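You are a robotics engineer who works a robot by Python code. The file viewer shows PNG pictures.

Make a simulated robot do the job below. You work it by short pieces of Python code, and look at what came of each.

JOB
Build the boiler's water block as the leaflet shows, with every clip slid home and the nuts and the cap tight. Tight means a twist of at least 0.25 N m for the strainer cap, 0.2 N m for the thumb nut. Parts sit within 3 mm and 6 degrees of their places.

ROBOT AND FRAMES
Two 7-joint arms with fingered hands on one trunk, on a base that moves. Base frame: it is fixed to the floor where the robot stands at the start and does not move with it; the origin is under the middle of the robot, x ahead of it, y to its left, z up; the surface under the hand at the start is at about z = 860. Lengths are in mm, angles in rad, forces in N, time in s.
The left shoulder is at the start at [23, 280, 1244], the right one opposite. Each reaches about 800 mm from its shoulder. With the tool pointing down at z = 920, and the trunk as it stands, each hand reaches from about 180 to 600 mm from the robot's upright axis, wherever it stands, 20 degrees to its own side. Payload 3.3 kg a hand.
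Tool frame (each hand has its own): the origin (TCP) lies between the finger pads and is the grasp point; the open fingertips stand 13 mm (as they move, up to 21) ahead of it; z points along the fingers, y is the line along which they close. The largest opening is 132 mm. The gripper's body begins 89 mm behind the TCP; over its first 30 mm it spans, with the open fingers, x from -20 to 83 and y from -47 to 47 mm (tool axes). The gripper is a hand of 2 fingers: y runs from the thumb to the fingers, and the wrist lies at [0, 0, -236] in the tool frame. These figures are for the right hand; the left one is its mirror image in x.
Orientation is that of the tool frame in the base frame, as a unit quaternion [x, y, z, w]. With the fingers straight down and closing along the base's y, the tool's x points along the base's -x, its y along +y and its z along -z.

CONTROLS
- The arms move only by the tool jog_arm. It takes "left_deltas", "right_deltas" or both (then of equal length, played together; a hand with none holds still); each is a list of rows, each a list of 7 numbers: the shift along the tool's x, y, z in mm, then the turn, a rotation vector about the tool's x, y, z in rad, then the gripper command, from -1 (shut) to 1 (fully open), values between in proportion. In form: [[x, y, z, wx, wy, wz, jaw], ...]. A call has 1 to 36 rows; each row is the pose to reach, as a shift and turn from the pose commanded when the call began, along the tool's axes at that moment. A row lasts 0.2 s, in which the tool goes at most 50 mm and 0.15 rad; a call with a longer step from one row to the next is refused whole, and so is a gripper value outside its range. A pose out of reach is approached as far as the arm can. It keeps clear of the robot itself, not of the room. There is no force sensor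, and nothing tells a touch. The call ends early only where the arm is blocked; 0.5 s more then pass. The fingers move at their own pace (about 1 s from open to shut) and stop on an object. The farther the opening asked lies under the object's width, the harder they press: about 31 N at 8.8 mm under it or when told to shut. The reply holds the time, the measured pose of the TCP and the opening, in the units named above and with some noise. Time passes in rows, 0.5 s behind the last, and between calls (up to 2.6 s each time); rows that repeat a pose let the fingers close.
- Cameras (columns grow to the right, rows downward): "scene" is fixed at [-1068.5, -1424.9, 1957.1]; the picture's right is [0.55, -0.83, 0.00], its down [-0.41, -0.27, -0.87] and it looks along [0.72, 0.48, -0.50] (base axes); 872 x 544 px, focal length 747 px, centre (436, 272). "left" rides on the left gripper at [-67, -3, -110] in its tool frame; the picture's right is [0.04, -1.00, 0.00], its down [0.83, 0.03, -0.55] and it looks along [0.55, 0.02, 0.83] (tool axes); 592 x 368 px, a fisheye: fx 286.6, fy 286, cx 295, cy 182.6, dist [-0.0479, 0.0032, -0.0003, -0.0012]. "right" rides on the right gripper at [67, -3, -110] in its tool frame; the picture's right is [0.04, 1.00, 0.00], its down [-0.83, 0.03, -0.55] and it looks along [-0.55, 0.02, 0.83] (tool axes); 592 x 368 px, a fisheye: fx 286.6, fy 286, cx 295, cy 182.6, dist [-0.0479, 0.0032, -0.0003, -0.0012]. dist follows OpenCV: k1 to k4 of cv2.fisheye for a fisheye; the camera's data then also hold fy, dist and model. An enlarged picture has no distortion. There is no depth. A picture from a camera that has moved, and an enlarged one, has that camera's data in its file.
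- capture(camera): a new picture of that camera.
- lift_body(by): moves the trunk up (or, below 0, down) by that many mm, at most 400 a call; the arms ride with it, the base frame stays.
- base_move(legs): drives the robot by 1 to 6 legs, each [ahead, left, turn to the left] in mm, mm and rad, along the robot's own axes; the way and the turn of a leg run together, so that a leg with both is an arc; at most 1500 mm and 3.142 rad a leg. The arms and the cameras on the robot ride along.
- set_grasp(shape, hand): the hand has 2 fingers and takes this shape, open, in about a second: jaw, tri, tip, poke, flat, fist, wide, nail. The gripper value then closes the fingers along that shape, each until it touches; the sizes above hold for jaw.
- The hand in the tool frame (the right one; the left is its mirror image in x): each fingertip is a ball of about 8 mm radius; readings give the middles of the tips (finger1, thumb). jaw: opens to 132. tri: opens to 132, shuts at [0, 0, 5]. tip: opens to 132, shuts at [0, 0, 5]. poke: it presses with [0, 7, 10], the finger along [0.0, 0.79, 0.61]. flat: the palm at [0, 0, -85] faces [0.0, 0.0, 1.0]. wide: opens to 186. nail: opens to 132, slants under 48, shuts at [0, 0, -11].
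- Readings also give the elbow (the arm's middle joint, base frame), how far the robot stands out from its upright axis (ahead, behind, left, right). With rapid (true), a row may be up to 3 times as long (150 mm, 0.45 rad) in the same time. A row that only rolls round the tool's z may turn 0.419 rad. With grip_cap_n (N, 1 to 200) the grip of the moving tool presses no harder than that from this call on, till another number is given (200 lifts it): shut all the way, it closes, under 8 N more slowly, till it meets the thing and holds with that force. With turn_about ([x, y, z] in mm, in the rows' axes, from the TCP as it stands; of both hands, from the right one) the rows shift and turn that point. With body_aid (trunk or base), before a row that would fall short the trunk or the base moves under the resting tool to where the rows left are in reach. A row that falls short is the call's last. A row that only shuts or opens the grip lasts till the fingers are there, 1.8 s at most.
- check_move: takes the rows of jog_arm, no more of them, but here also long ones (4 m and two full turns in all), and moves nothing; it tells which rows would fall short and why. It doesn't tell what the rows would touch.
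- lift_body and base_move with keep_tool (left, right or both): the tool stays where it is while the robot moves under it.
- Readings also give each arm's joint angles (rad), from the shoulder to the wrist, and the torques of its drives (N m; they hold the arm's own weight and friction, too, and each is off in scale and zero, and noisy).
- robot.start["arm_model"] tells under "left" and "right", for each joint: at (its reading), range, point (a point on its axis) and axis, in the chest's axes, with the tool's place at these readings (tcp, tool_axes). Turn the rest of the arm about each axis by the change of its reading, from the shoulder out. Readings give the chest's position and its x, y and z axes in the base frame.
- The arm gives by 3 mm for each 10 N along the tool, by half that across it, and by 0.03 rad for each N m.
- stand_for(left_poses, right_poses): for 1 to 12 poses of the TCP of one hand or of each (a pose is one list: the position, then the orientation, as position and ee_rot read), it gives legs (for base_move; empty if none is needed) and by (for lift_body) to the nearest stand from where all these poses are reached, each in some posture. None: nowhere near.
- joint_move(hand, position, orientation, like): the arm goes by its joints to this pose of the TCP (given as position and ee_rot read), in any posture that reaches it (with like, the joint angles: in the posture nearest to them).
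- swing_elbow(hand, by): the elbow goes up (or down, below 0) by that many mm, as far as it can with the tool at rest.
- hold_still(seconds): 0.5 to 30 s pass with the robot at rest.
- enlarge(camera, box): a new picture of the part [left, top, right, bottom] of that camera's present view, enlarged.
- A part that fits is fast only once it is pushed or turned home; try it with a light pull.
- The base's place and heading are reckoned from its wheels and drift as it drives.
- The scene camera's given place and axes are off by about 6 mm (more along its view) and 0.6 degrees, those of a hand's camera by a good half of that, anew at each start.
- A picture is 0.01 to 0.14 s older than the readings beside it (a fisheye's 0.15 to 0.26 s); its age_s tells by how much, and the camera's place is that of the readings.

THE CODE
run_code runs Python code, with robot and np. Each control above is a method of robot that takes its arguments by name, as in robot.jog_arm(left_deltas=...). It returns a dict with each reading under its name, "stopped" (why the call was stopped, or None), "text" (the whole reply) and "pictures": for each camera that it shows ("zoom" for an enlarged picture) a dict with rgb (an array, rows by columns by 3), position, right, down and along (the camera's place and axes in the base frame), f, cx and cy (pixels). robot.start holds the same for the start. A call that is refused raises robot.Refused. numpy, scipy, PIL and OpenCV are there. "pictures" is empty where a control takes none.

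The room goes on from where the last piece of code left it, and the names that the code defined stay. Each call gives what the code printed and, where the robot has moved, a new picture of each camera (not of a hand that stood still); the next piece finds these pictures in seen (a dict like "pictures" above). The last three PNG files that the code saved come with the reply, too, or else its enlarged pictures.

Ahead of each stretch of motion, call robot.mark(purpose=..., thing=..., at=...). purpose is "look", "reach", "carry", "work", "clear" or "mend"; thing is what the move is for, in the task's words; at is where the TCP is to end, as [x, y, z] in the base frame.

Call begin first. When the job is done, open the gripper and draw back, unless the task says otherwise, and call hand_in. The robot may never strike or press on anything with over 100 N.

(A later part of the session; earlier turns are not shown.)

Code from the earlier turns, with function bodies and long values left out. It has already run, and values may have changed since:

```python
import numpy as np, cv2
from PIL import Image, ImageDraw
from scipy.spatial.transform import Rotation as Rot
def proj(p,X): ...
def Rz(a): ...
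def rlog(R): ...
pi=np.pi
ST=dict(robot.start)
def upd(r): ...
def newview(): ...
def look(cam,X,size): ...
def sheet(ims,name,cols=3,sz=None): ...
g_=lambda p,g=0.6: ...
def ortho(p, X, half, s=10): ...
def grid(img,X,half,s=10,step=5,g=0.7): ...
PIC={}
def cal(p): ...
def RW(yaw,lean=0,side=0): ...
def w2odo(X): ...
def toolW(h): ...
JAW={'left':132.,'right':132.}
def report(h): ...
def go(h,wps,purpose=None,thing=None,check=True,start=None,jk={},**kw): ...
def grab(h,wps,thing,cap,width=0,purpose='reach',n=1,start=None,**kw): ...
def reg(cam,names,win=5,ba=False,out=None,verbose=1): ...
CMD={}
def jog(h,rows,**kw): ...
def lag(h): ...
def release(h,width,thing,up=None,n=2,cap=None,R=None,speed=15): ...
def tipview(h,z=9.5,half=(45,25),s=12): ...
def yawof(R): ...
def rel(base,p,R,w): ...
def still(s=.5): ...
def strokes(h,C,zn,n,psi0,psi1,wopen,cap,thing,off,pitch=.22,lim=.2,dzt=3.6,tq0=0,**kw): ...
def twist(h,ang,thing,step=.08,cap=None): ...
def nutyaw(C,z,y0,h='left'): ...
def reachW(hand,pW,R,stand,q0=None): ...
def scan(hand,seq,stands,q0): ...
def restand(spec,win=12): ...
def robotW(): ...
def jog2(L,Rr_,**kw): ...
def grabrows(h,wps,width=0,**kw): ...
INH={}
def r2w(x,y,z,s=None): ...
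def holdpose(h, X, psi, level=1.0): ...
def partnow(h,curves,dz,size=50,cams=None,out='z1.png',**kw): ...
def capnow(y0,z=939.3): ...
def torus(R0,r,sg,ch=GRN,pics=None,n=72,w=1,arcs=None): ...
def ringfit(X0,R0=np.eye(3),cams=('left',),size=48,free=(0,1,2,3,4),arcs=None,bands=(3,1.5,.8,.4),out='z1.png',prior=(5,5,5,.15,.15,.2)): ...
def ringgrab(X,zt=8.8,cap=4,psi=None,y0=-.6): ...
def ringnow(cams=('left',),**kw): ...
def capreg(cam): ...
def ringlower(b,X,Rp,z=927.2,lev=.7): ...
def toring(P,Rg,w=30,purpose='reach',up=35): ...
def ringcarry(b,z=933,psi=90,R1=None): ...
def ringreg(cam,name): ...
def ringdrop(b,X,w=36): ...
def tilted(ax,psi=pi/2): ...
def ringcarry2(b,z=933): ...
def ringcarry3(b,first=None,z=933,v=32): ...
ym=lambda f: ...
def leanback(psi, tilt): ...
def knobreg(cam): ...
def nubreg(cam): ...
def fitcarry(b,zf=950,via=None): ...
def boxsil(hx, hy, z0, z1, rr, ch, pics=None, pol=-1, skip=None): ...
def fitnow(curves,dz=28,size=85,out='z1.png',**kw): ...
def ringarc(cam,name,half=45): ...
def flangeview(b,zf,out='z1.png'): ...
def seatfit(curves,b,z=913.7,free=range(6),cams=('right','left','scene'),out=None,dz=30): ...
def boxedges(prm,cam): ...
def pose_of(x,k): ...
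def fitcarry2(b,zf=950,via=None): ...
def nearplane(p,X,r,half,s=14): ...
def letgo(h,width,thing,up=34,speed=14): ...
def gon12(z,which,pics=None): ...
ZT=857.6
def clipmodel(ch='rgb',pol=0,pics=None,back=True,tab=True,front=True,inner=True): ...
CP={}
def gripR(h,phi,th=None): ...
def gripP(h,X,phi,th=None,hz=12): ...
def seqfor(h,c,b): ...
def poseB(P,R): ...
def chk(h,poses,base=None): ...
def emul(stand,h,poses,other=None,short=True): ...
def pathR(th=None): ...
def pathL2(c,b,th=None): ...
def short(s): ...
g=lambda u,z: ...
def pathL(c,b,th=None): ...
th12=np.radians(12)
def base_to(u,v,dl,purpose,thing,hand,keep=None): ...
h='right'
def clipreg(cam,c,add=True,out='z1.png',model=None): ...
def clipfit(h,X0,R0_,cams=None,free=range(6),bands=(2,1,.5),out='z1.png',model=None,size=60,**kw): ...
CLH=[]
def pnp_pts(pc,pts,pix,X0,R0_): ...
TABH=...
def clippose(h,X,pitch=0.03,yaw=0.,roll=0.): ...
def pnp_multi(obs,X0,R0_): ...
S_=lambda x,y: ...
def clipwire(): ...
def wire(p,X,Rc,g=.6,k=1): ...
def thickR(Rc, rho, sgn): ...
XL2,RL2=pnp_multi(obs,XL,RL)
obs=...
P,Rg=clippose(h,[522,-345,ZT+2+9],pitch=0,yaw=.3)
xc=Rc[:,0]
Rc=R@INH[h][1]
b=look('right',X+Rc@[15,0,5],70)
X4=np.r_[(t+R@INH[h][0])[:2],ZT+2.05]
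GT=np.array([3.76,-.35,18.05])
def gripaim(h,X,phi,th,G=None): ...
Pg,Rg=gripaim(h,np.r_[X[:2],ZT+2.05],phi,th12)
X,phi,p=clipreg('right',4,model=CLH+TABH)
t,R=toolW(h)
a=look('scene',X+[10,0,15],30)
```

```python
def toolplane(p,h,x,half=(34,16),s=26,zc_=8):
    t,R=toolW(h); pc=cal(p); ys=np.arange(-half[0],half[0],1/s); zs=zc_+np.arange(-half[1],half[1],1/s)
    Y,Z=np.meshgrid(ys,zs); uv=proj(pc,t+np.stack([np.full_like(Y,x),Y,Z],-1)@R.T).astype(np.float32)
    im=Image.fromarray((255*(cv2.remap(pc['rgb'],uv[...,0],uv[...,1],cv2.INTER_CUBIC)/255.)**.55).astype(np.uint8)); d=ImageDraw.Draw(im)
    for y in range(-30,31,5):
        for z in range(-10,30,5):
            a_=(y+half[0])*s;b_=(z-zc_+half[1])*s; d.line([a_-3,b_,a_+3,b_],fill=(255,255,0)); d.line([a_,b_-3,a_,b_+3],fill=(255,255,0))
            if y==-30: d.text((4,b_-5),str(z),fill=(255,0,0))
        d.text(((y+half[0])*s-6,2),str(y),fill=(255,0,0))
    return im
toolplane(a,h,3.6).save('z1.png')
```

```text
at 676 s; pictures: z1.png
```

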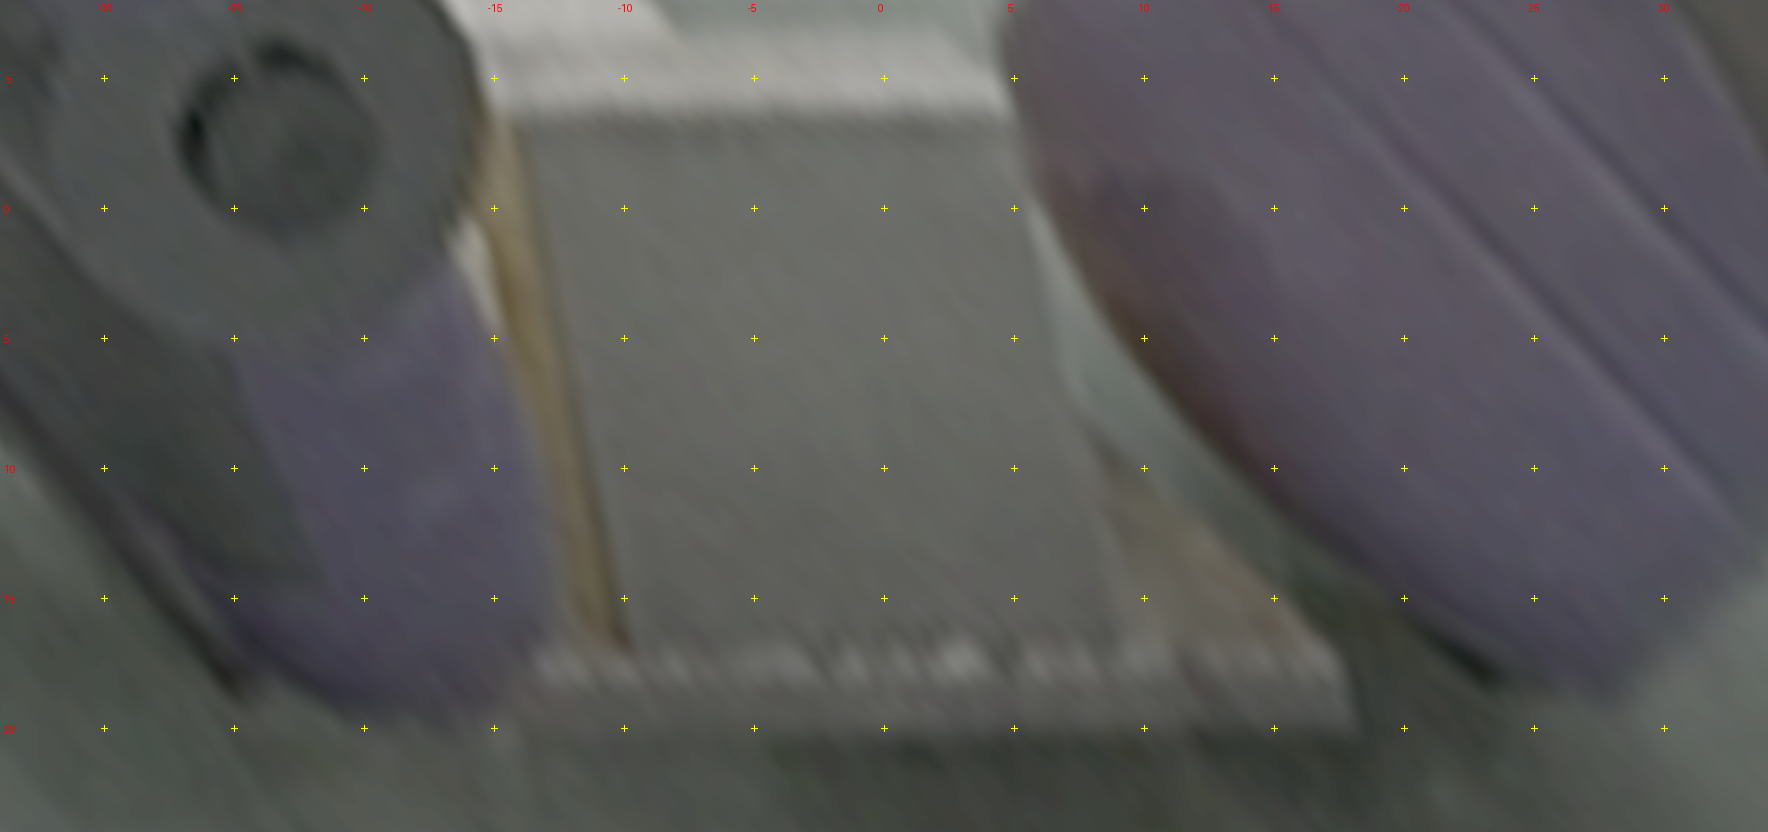

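```python
t,R=toolW(h)
grab(h,[(t+[0,0,1.0]+R@[.2,.4,0],None,None,3)],'clip',10,purpose='mend',n=2)
t,R=toolW(h); go(h,[(t+[0,0,8],None,None,4)],'mend','clip'); still()
t,R=toolW(h); X,Rc=clipfit(h,t+R@[3.7,-.3,18.6],Rz(phi),cams=('right',),model=CLH+TABH,bands=(1.2,.7,.4)); print(Rot.from_matrix(INH[h][1]).as_euler('ZYX'))
a=look('scene',X+[10,0,15],30)
sheet([tipview(h,z=8),g_(cal(a),.6).resize((1744,1088),Image.LANCZOS).crop((576,300,1168,800))],'z2.png',2,sz=500)
```

```text
4 rows; aim [ 520.82 -345.33  878.89]
right at [ 519.74 -345.41  878.9 ] yaw 0.297 z axis [ 196.   56. -979.] width 4.5 tips [[-0.5, 9.7, 5.6], [-1.0, -10.7, 4.1]] q [1.653, 0.129, -2.19, 1.756, -0.822, -0.194, 0.846] tq [13.74, 0.24, 4.2, -0.7, 0.16, -0.15, 0.02] t 677.7
4 rows; aim [ 520.61 -344.99  887.32]
right at [ 521.91 -344.72  886.9 ] yaw 0.299 z axis [ 197.   59. -979.] width 0.0 tips [[0.4, 4.9, 4.9], [0.2, -6.5, 4.0]] q [1.674, 0.134, -2.178, 1.773, -0.838, -0.182, 0.859] tq [13.78, 0.55, 4.19, -0.54, 0.12, -0.08, 0.0] t 678.8
part at [ 521.68 -344.66  868.09] axis [ 33.  27. 999.] yaw 0.237 sd [0.27 0.13 0.35 6.33 7.22 3.97] n 31 med res 0.49
yaw 0.237 pitch(down+) 0.038 roll -0.018 tips [ 558.94 -322.3   866.26] [ 565.05 -347.56  866.73] in hand [ 3.71  0.27 18.31]
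[-3.08 -0.24  3.11]
at 679 s; pictures: scene, right, z1.png, z2.png
```

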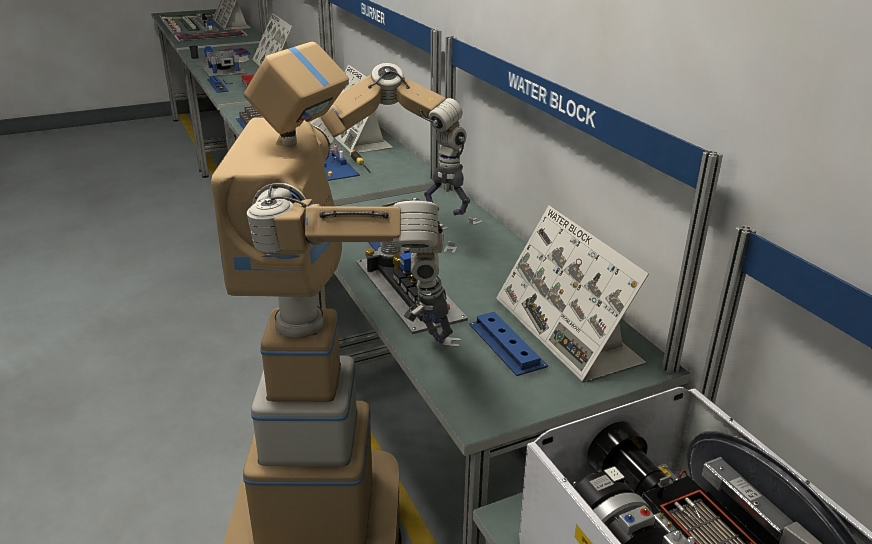

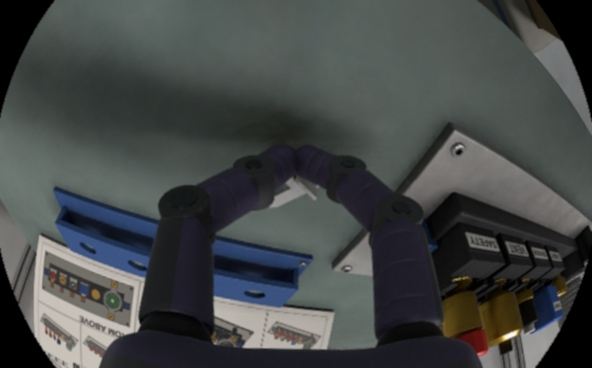

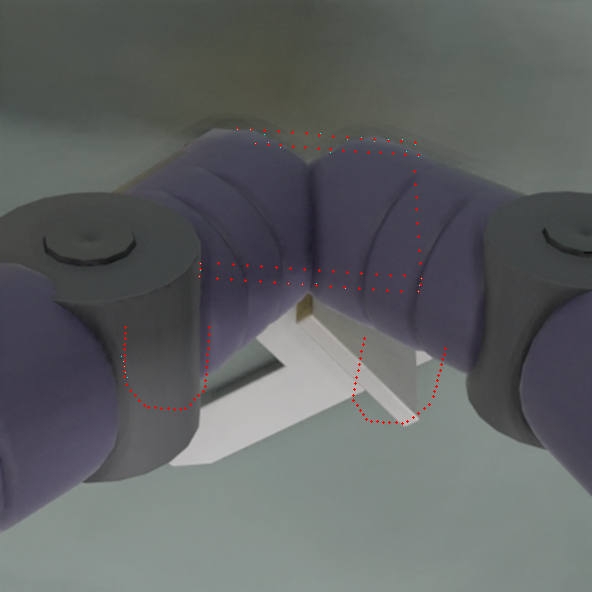

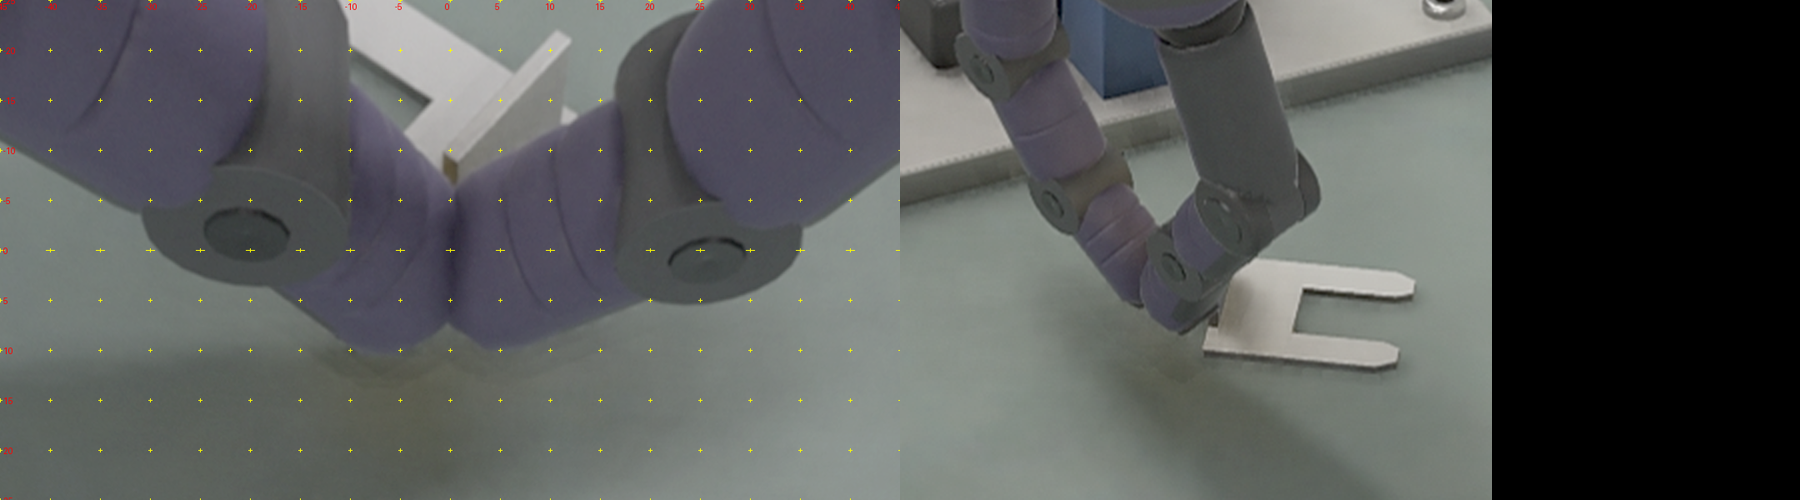

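```python
import types
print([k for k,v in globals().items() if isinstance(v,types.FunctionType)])
tl,Rl=toolW('left'); print(tl,ST['left_fingertips'],ST['left_width'])
a=look('scene',tl+[0,0,10],60)
toolplane(a,'left',0,half=(60,26),s=15,zc_=-18).save('z1.png')
tipview('left',z=-8).save('z2.png')
```

```text
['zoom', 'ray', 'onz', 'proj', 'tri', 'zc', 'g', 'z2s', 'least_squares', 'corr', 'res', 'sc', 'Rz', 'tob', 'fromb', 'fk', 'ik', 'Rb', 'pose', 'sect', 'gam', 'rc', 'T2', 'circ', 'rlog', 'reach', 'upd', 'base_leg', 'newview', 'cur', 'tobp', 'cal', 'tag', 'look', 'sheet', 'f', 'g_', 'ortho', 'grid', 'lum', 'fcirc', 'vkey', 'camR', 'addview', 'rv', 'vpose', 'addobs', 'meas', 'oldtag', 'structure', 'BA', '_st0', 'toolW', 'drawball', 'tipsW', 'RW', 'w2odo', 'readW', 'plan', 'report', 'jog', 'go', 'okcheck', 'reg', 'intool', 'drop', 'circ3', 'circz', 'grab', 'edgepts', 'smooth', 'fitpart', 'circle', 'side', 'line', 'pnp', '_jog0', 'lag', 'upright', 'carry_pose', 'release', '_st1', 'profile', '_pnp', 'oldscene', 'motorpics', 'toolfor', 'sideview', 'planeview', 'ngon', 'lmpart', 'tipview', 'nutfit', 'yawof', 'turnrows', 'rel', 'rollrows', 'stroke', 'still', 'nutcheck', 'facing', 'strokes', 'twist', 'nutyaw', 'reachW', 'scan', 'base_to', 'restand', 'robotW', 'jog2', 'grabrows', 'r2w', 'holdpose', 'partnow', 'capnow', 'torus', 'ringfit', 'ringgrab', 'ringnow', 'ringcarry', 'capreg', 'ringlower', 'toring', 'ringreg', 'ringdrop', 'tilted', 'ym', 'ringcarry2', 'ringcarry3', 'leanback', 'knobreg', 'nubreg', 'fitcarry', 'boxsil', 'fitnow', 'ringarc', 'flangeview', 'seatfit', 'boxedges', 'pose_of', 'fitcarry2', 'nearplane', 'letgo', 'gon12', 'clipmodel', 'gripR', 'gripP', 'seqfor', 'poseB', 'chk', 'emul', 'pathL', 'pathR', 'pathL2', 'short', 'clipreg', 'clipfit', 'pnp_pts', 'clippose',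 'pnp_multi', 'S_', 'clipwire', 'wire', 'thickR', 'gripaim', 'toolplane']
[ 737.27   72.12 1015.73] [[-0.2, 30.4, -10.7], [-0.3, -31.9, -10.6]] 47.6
at 679 s; pictures: z1.png, z2.png
```

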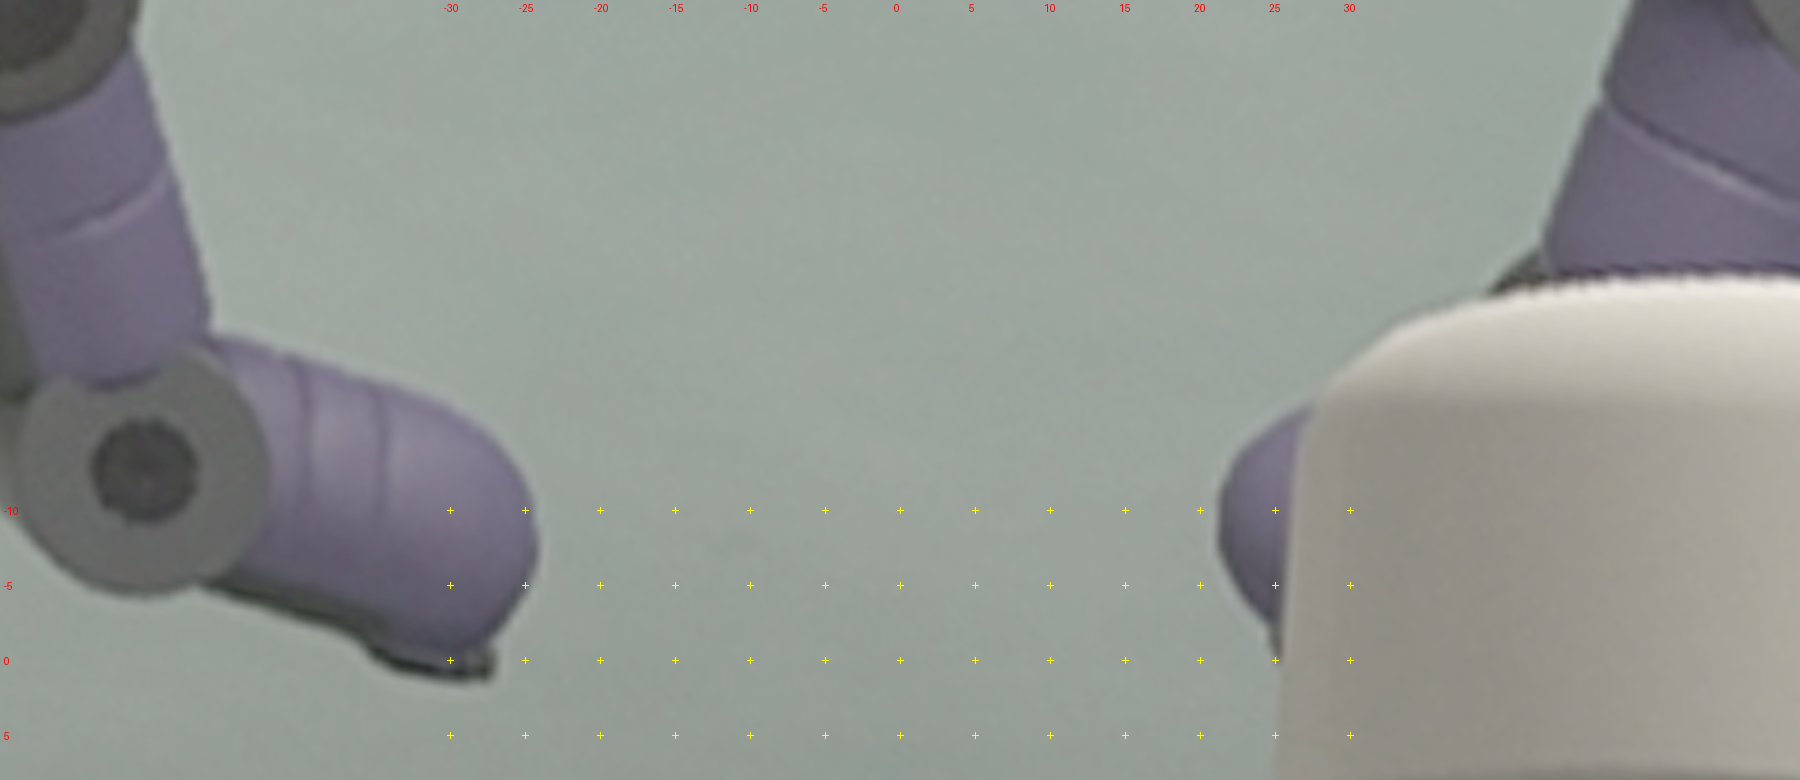

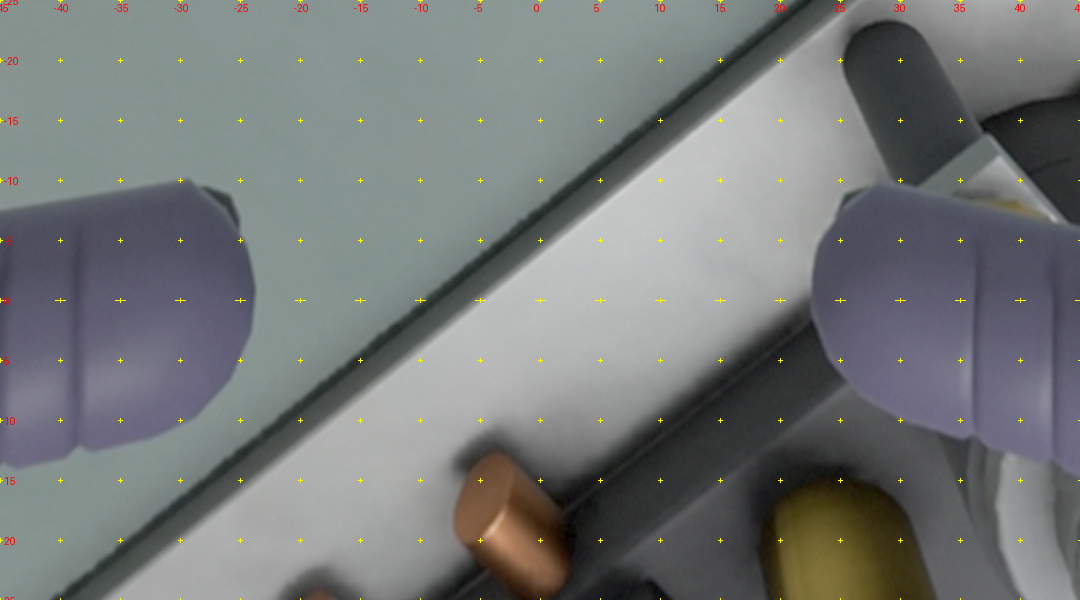

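```python
a=look('scene',[548,-352,ZT+5],30); c=[548,-352,ZT+2.05]
grid(ortho(cal(a),c,40,s=9),c,40,s=9,step=5).save('z1.png')
```

```text
at 679 s; pictures: z1.png
```

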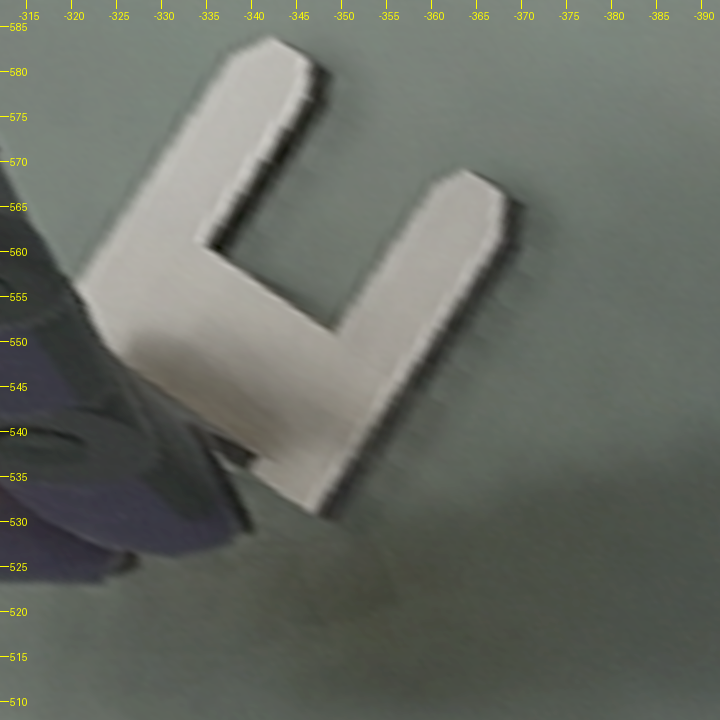

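```python
CP[4]=(np.array([540.7,-332.4,ZT+2.05]),-.586); XG=9.
def nailpose(h,X,phi,dz=0.):
    R=RW(phi+(pi if h=='left' else 0)); P=np.array(X,float)+Rz(phi)@[XG,0,0]; P[2]=ZT+dz; return P-R@np.array([.4,-.4,0]),R
t,R=toolW(h); Pn,Rn=nailpose(h,*CP[4])
go(h,[(t+[-3,0,14],None,None,12),(Pn+[0,0,70],Rn,40,25)],'mend','clip',blend=6,jk=dict(grip_cap_n=20))
r=upd(robot.set_grasp(shape='nail',hand=h)); newview(); JAW[h]=132; CMD.pop(h,None); report(h)
go(h,[(Pn+[0,0,40],Rn,46,20),(Pn+[0,0,12],None,None,12)],'mend','clip',blend=0); still()
reg('right',['sNR','sFR','rS1'])
CLO=clipmodel(ch=None,pol=-1,tab=False,back=False)[:0]+CLH+TABH
X,phi,p=clipreg('right',4,model=CLO); t,R=toolW(h); print('in tool',R.T@(X-t))
a=look('scene',X+[10,0,10],30)
sheet([tipview(h,z=-8),g_(cal(a),.6).resize((1744,1088),Image.LANCZOS).crop((500,250,1300,850))],'z2.png',2,sz=500)
```

```text
11 rows; aim [ 548.75 -337.27  927.6 ]
right at [ 548.77 -338.19  927.5 ] yaw -0.591 z axis [    4.     6. -1000.] width 39.3 tips [[0.1, 27.8, 5.1], [-0.7, -28.4, 5.2]] q [1.66, -0.012, -1.967, 1.388, -1.182, 0.147, 1.574] tq [14.23, 0.15, 4.02, -1.3, -0.08, 0.05, 0.01] t 682.0
right at [ 548.82 -338.27  927.4 ] yaw -0.587 z axis [    4.     6. -1000.] width 124.7 tips [[0.2, 72.9, 5.9], [-0.8, -74.0, 5.0]] q [1.66, -0.012, -1.967, 1.389, -1.182, 0.147, 1.573] tq [14.8, 0.64, 4.34, -1.2, -0.04, -0.02, 0.04] t 682.9
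8 rows; aim [ 548.75 -337.27  869.6 ]
right at [ 548.73 -337.38  870.  ] yaw -0.588 z axis [   -0.    -2. -1000.] width 50.3 tips [[-0.7, 29.2, -10.7], [-0.1, -31.2, -6.4]] q [1.548, -0.07, -2.068, 1.265, -1.086, 0.11, 1.529] tq [14.81, 0.15, 3.99, -0.64, 0.0, -0.09, 0.08] t 685.1
sNR [-5.17 -2.31] r2.77 q0.17 DROPPED | sFR [-1.18  0.5 ] r2.34 q0.01  | rS1 [-1.03  0.64] r1.64 q0.00  | 
pnp right [ 0.51 -0.03  0.24  0.12 -0.58 -4.2 ] {'sFR': 0.1, 'rS1': 0.0}
toolW [ 548.11 -337.56  870.4 ] z [    0.    -2. -1000.] read [ 548.61 -337.58  870.1 ]
part at [ 540.52 -331.3   860.15] axis [   0.    0. 1000.] yaw -0.603 sd [0.07 0.04 0.11 1.27] n 142 med res 0.32
in tool [ 9.8   0.97 10.24]
at 686 s; pictures: scene, right, z1.png, z2.png
```

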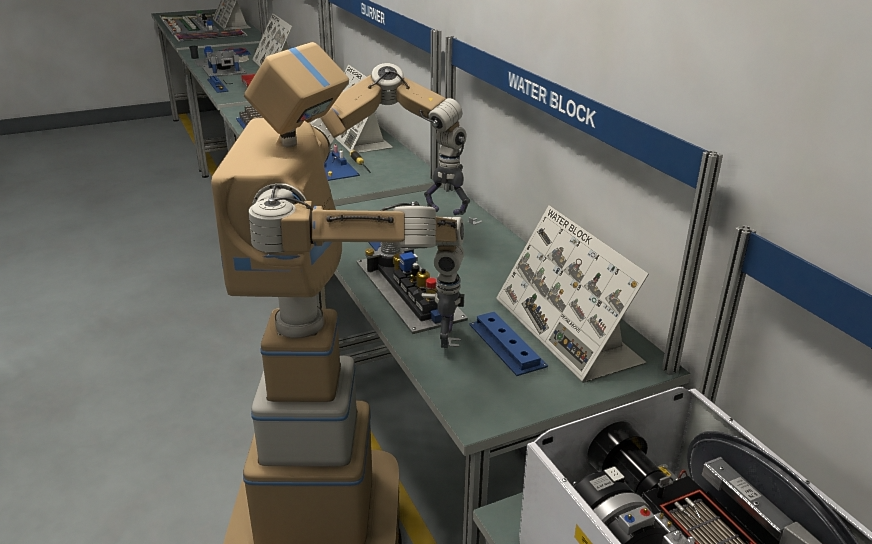

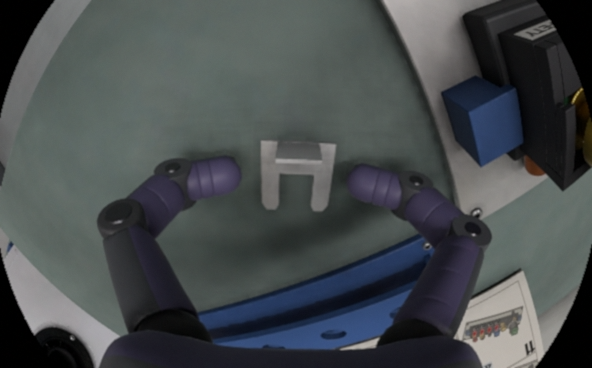

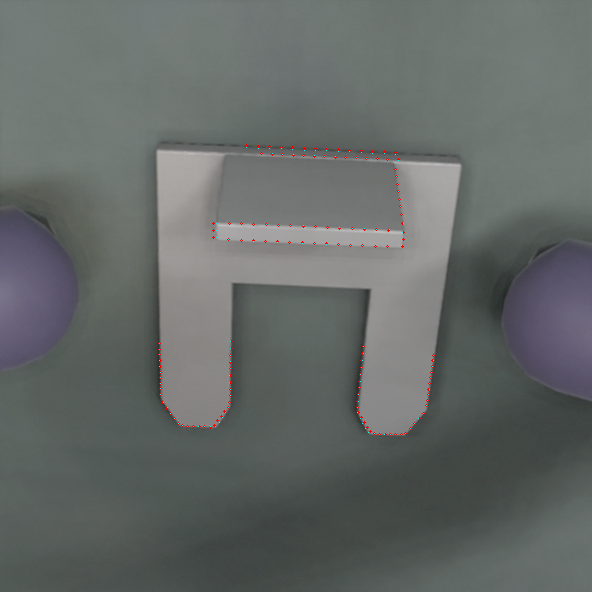

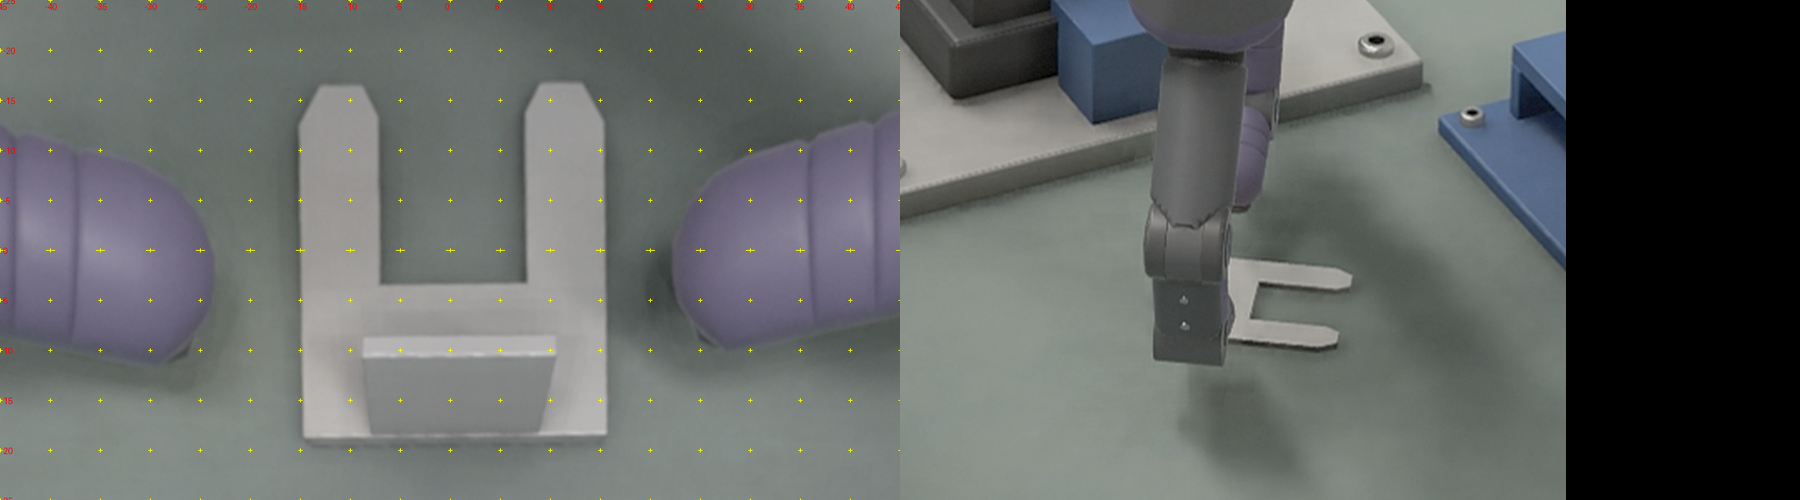

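```python
report(h); print(ST['right_fingertips'],ST['right_width'])
pl=look('left',toolW(h)[0]+[0,0,10],130); toolplane(pl,h,0,half=(60,26),s=15,zc_=-8).save('z1.png')
```

```text
right at [ 548.61 -337.58  870.1 ] yaw -0.588 z axis [   -0.    -2. -1000.] width 45.8 tips [[0.0, 28.4, -10.6], [-0.1, -32.8, -6.9]] q [1.548, -0.068, -2.068, 1.267, -1.086, 0.11, 1.529] tq [14.78, 0.05, 3.72, -0.8, -0.03, -0.02, 0.04] t 685.6
[[0.0, 28.4, -10.6], [-0.1, -32.8, -6.9]] 45.8
at 686 s; pictures: z1.png
```

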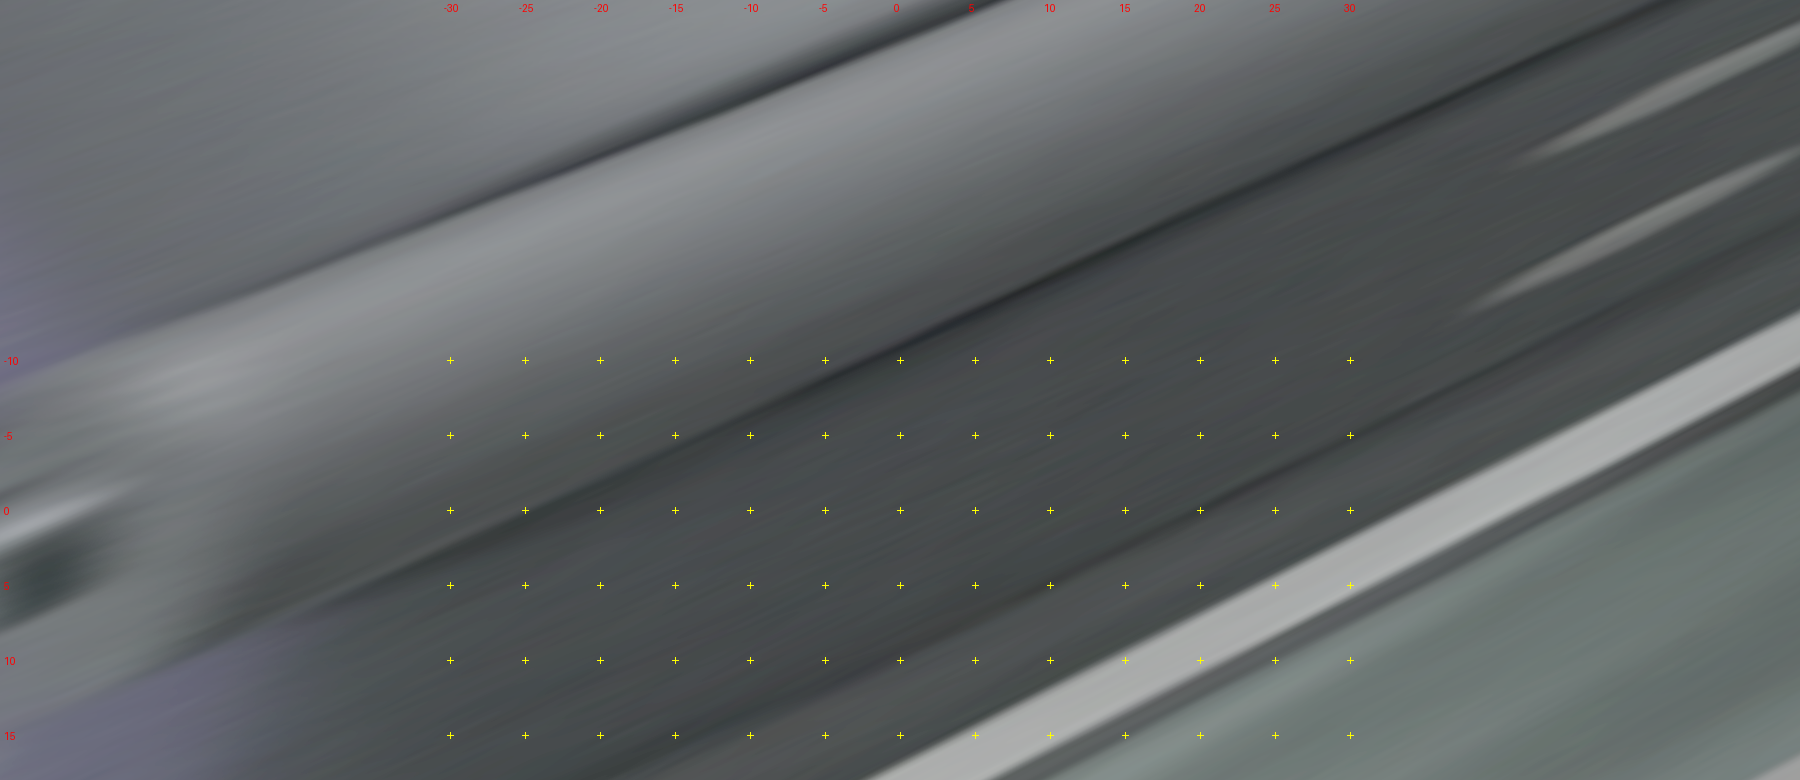

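```python
CP[4]=(np.r_[X[:2],ZT+2.05],phi); Pn,Rn=nailpose(h,*CP[4]); Pn=Pn+Rn@[0,.4,0]
go(h,[(Pn+[0,0,8],Rn,39,3),(Pn+[0,0,3.5],None,None,4)],'mend','clip',blend=0); still()
reg('right',['sFR','rS1']); report(h)
X,phi,p=clipreg('right',4,model=CLO,out=None); t,R=toolW(h); print('in tool',R.T@(X-t))
a=look('scene',X+[10,0,10],30)
sheet([tipview(h,z=-8),tipview(h,z=0)],'z2.png',2,sz=500)
```

```text
5 rows; aim [ 548.72 -335.97  861.1 ]
right at [ 548.11 -335.52  861.3 ] yaw -0.598 z axis [   -4.     0. -1000.] width 38.9 tips [[0.2, 27.6, -10.7], [0.3, -27.5, -11.4]] q [1.525, -0.082, -2.077, 1.237, -1.077, 0.105, 1.525] tq [14.53, -0.55, 3.63, -1.09, -0.04, 0.0, 0.03] t 686.9
sFR [0.21 0.11] r2.25 q0.08 DROPPED | rS1 [-4.89 -3.64] r1.41 q0.11 DROPPED | 
toolW [ 547.79 -336.03  861.87] z [   -3.    -2. -1000.] read [ 548.11 -335.52  861.4 ]
right at [ 548.11 -335.52  861.4 ] yaw -0.598 z axis [   -4.    -2. -1000.] width 38.9 tips [[0.2, 27.6, -10.7], [0.3, -27.5, -11.4]] q [1.525, -0.082, -2.077, 1.237, -1.077, 0.105, 1.525] tq [14.75, 0.03, 3.63, -1.05, -0.07, -0.02, 0.04] t 687.4
part at [ 539.89 -332.    860.86] axis [   0.    0. 1000.] yaw -0.600 sd [0.07 0.05 0.11 1.26] n 142 med res 0.35
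in tool [ 8.8  -1.13  1.03]
at 687 s; pictures: scene, right, z2.png
```

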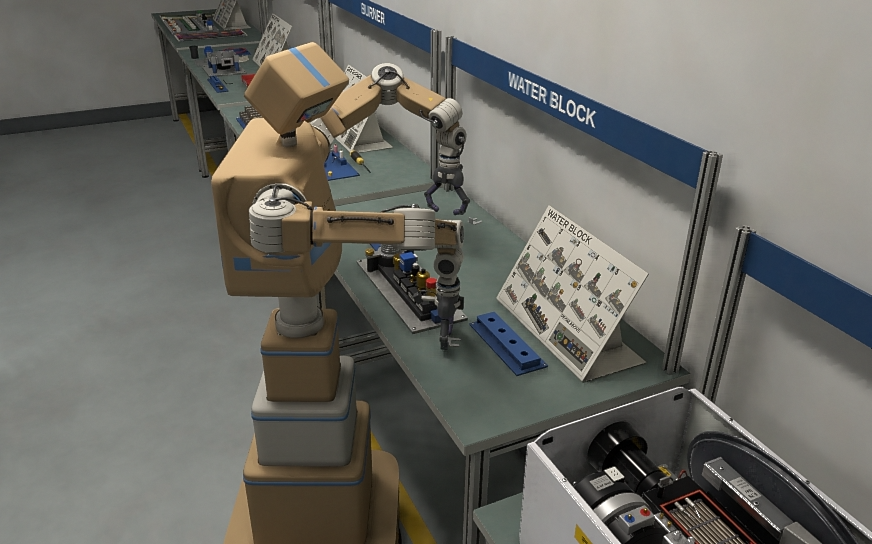

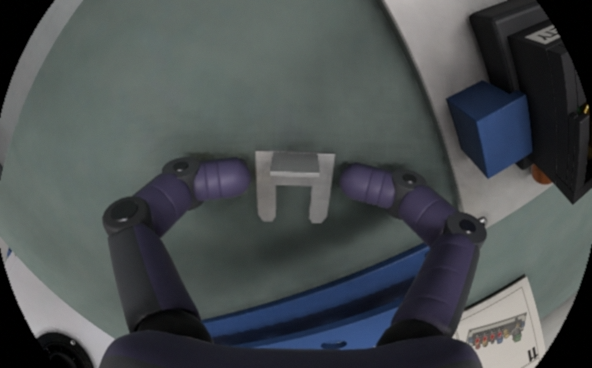

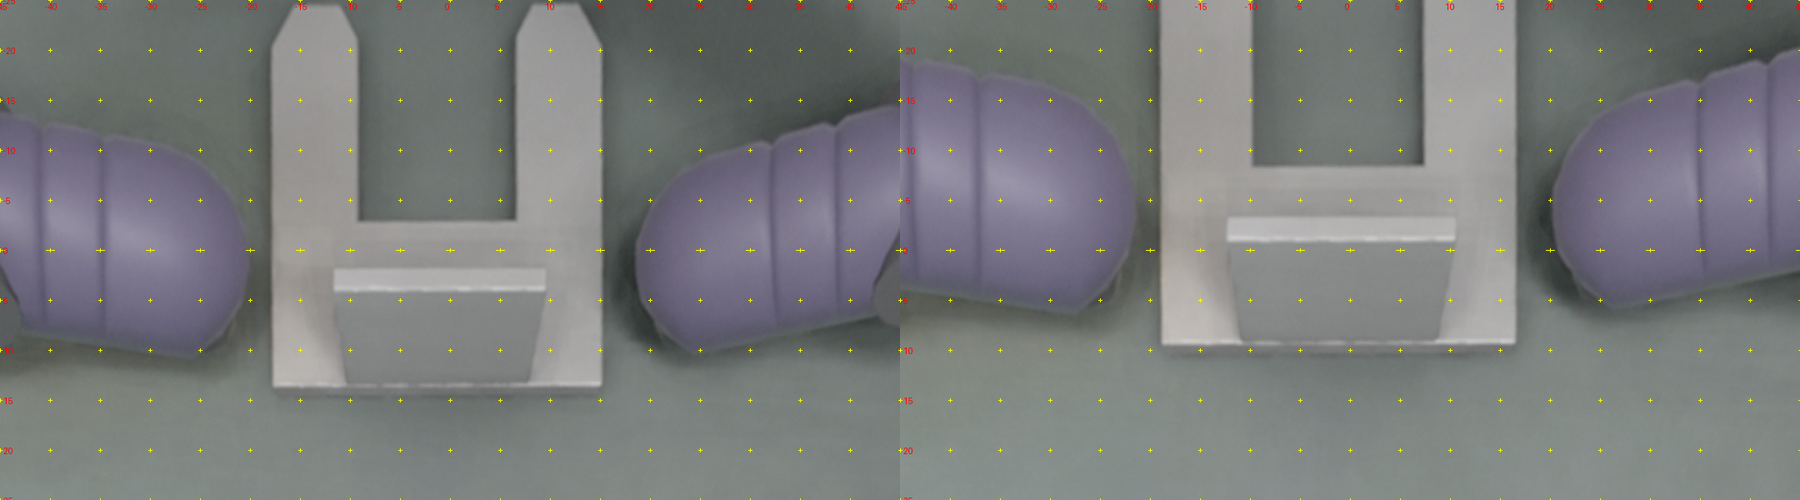

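```python
t,R=toolW(h)
grab(h,[(t+R@[0,-.6,0]+[0,0,-4.3],None,None,2.5)],'clip',5,purpose='mend',n=1); lag(h)
b0=look('right',X+Rz(phi)@[14,0,3],70); PIC['n0']=b0; t0_,R0_=toolW(h)
base=CMD[h]; rows=[rel(base,base[0]+[0,0,z],base[1],0) for z in(3,10,10)]
robot.mark(purpose='mend',thing='clip',at=[float(x) for x in w2odo(base[0]+[0,0,10])]); jog(h,rows); still(); report(h)
t,R=toolW(h); X,Rc=clipfit(h,t+R@[8.8,-.4,-2],Rz(phi),cams=('right',),model=CLH+TABH,bands=(1.5,1,.7,.4),size=70)
a=look('scene',X+[10,0,10],30)
sheet([tipview(h,z=-2),g_(cal(a),.6).resize((1744,1088),Image.LANCZOS).crop((500,250,1300,850))],'z2.png',2,sz=500)
```

```text
5 rows; aim [ 547.46 -336.52  857.58]
right at [ 548.46 -336.6   857.6 ] yaw -0.598 z axis [   -2.    -2. -1000.] width 30.2 tips [[0.0, 22.5, -11.7], [-0.7, -25.0, -11.9]] q [1.513, -0.084, -2.082, 1.225, -1.07, 0.101, 1.518] tq [13.77, 0.13, 3.77, -0.8, -0.13, -0.05, 0.07] t 689.1
actual-commanded [-0.25  0.48  1.7 ] [-2.87  1.81 -2.04]
right at [ 546.98 -335.42  866.4 ] yaw -0.598 z axis [   -4.    -2. -1000.] width 28.4 tips [[0.5, 22.4, -11.2], [0.4, -24.0, -12.5]] q [1.534, -0.075, -2.066, 1.251, -1.087, 0.103, 1.529] tq [14.54, -0.28, 3.75, -0.99, -0.05, -0.06, 0.02] t 690.6
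part at [ 540.4  -331.    869.28] axis [  14.   16. 1000.] yaw -0.601 sd [0.09 0.06 0.14 2.23 1.67 1.37] n 141 med res 0.45
yaw -0.601 pitch(down+) 0.003 roll -0.021 tips [ 581.97 -343.76  868.9 ] [ 567.26 -365.2   869.45] in hand [ 8.67 -0.49 -2.62]
at 691 s; pictures: scene, right, z1.png, z2.png
```

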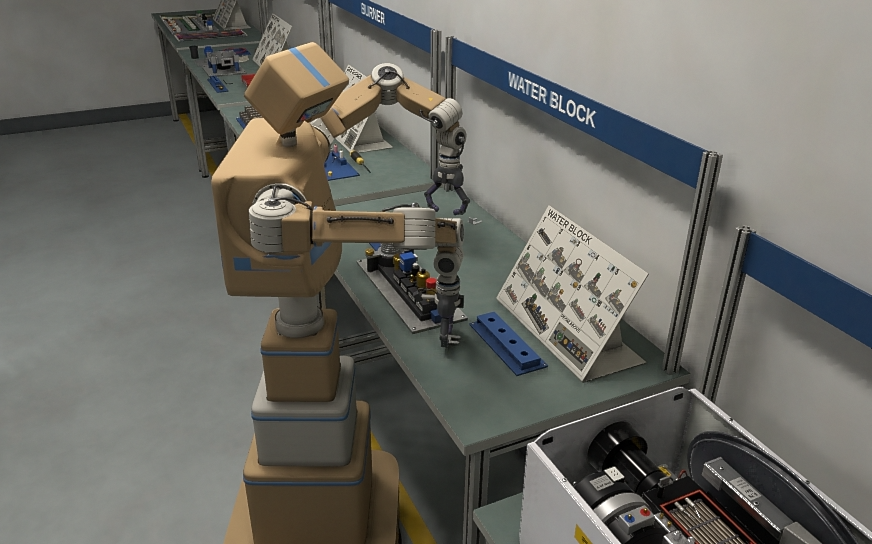

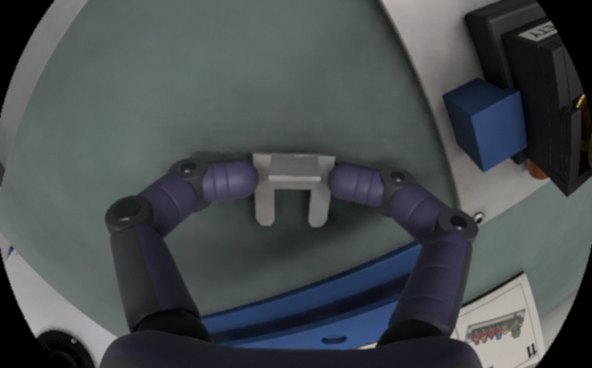

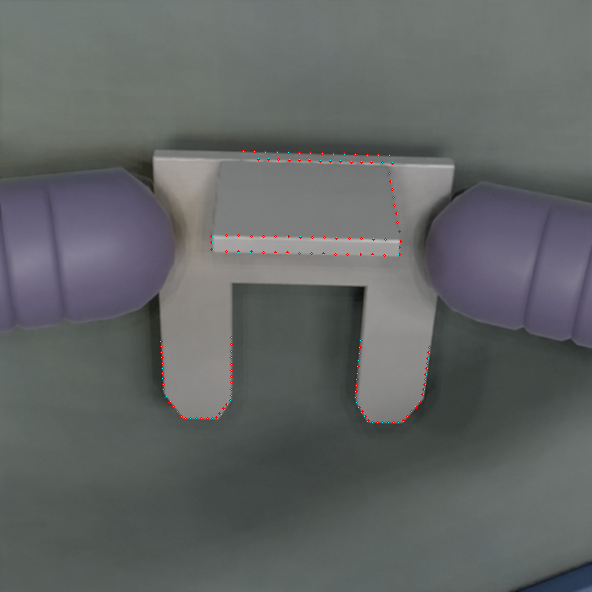

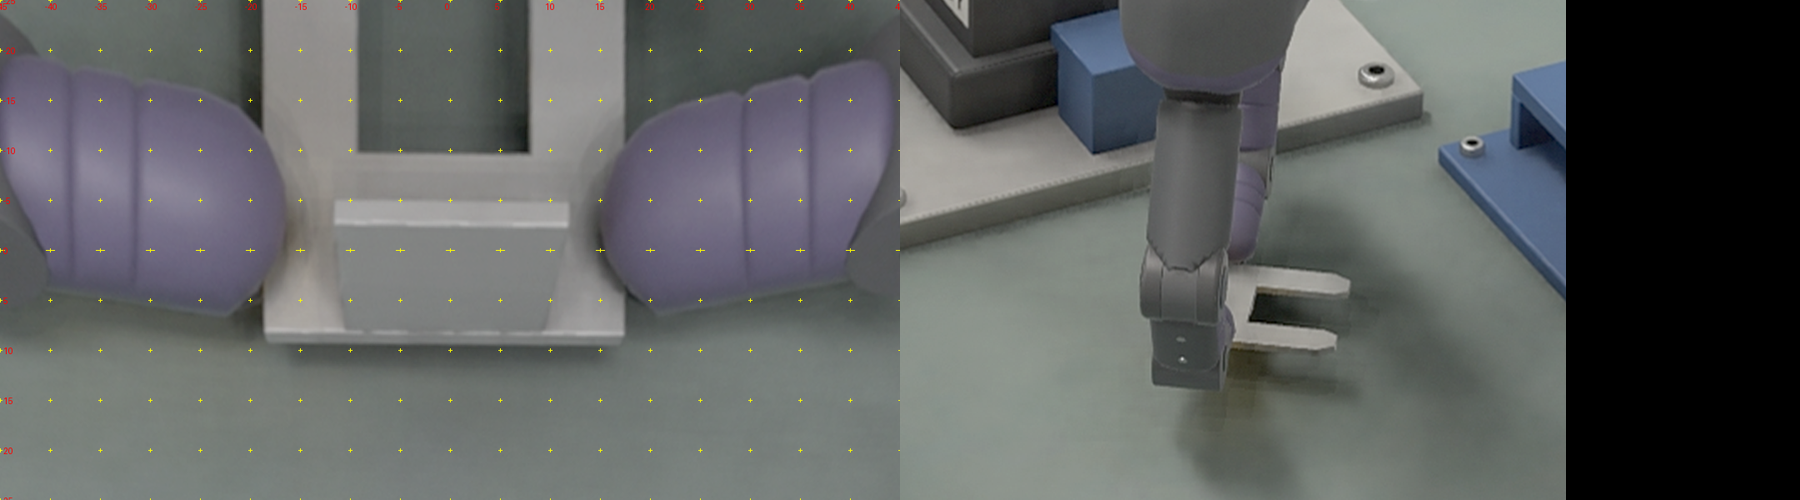

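```python
I0=INH[h]; t,R=toolW(h)
P,Rg=clippose(h,[499,-306,ZT+16],pitch=0)
go(h,[(P,Rg,None,12)],'carry','clip'); still()
t,R=toolW(h); X,Rc=clipfit(h,t+R@INH[h][0],R@INH[h][1],cams=('right',),model=CLH+TABH,bands=(1,.7,.4),size=70)
print('creep',INH[h][0]-I0[0],rlog(INH[h][1]@I0[1].T)*1000)
```

```text
7 rows; aim [ 507.67 -305.44  871.  ]
right at [ 507.23 -305.62  870.8 ] yaw 0.002 z axis [    4.    20. -1000.] width 28.5 tips [[0.5, 21.0, -11.2], [-0.3, -24.0, -11.0]] q [1.604, -0.07, -2.131, 1.532, -0.988, 0.047, 1.173] tq [13.72, 0.83, 4.0, -0.83, -0.06, 0.06, 0.04] t 692.5
part at [ 498.12 -305.06  873.4 ] axis [   1.  -25. 1000.] yaw -0.000 sd [0.09 0.04 0.14 2.34 1.31 1.31] n 141 med res 0.41
yaw -0.000 pitch(down+) 0.001 roll 0.025 tips [ 539.63 -292.07  873.67] [ 539.62 -318.06  873.03] in hand [ 9.36 -0.33 -2.55]
creep [0.69 0.16 0.07] [-23.85   4.11  -1.19]
at 693 s; pictures: scene, right, z1.png
```

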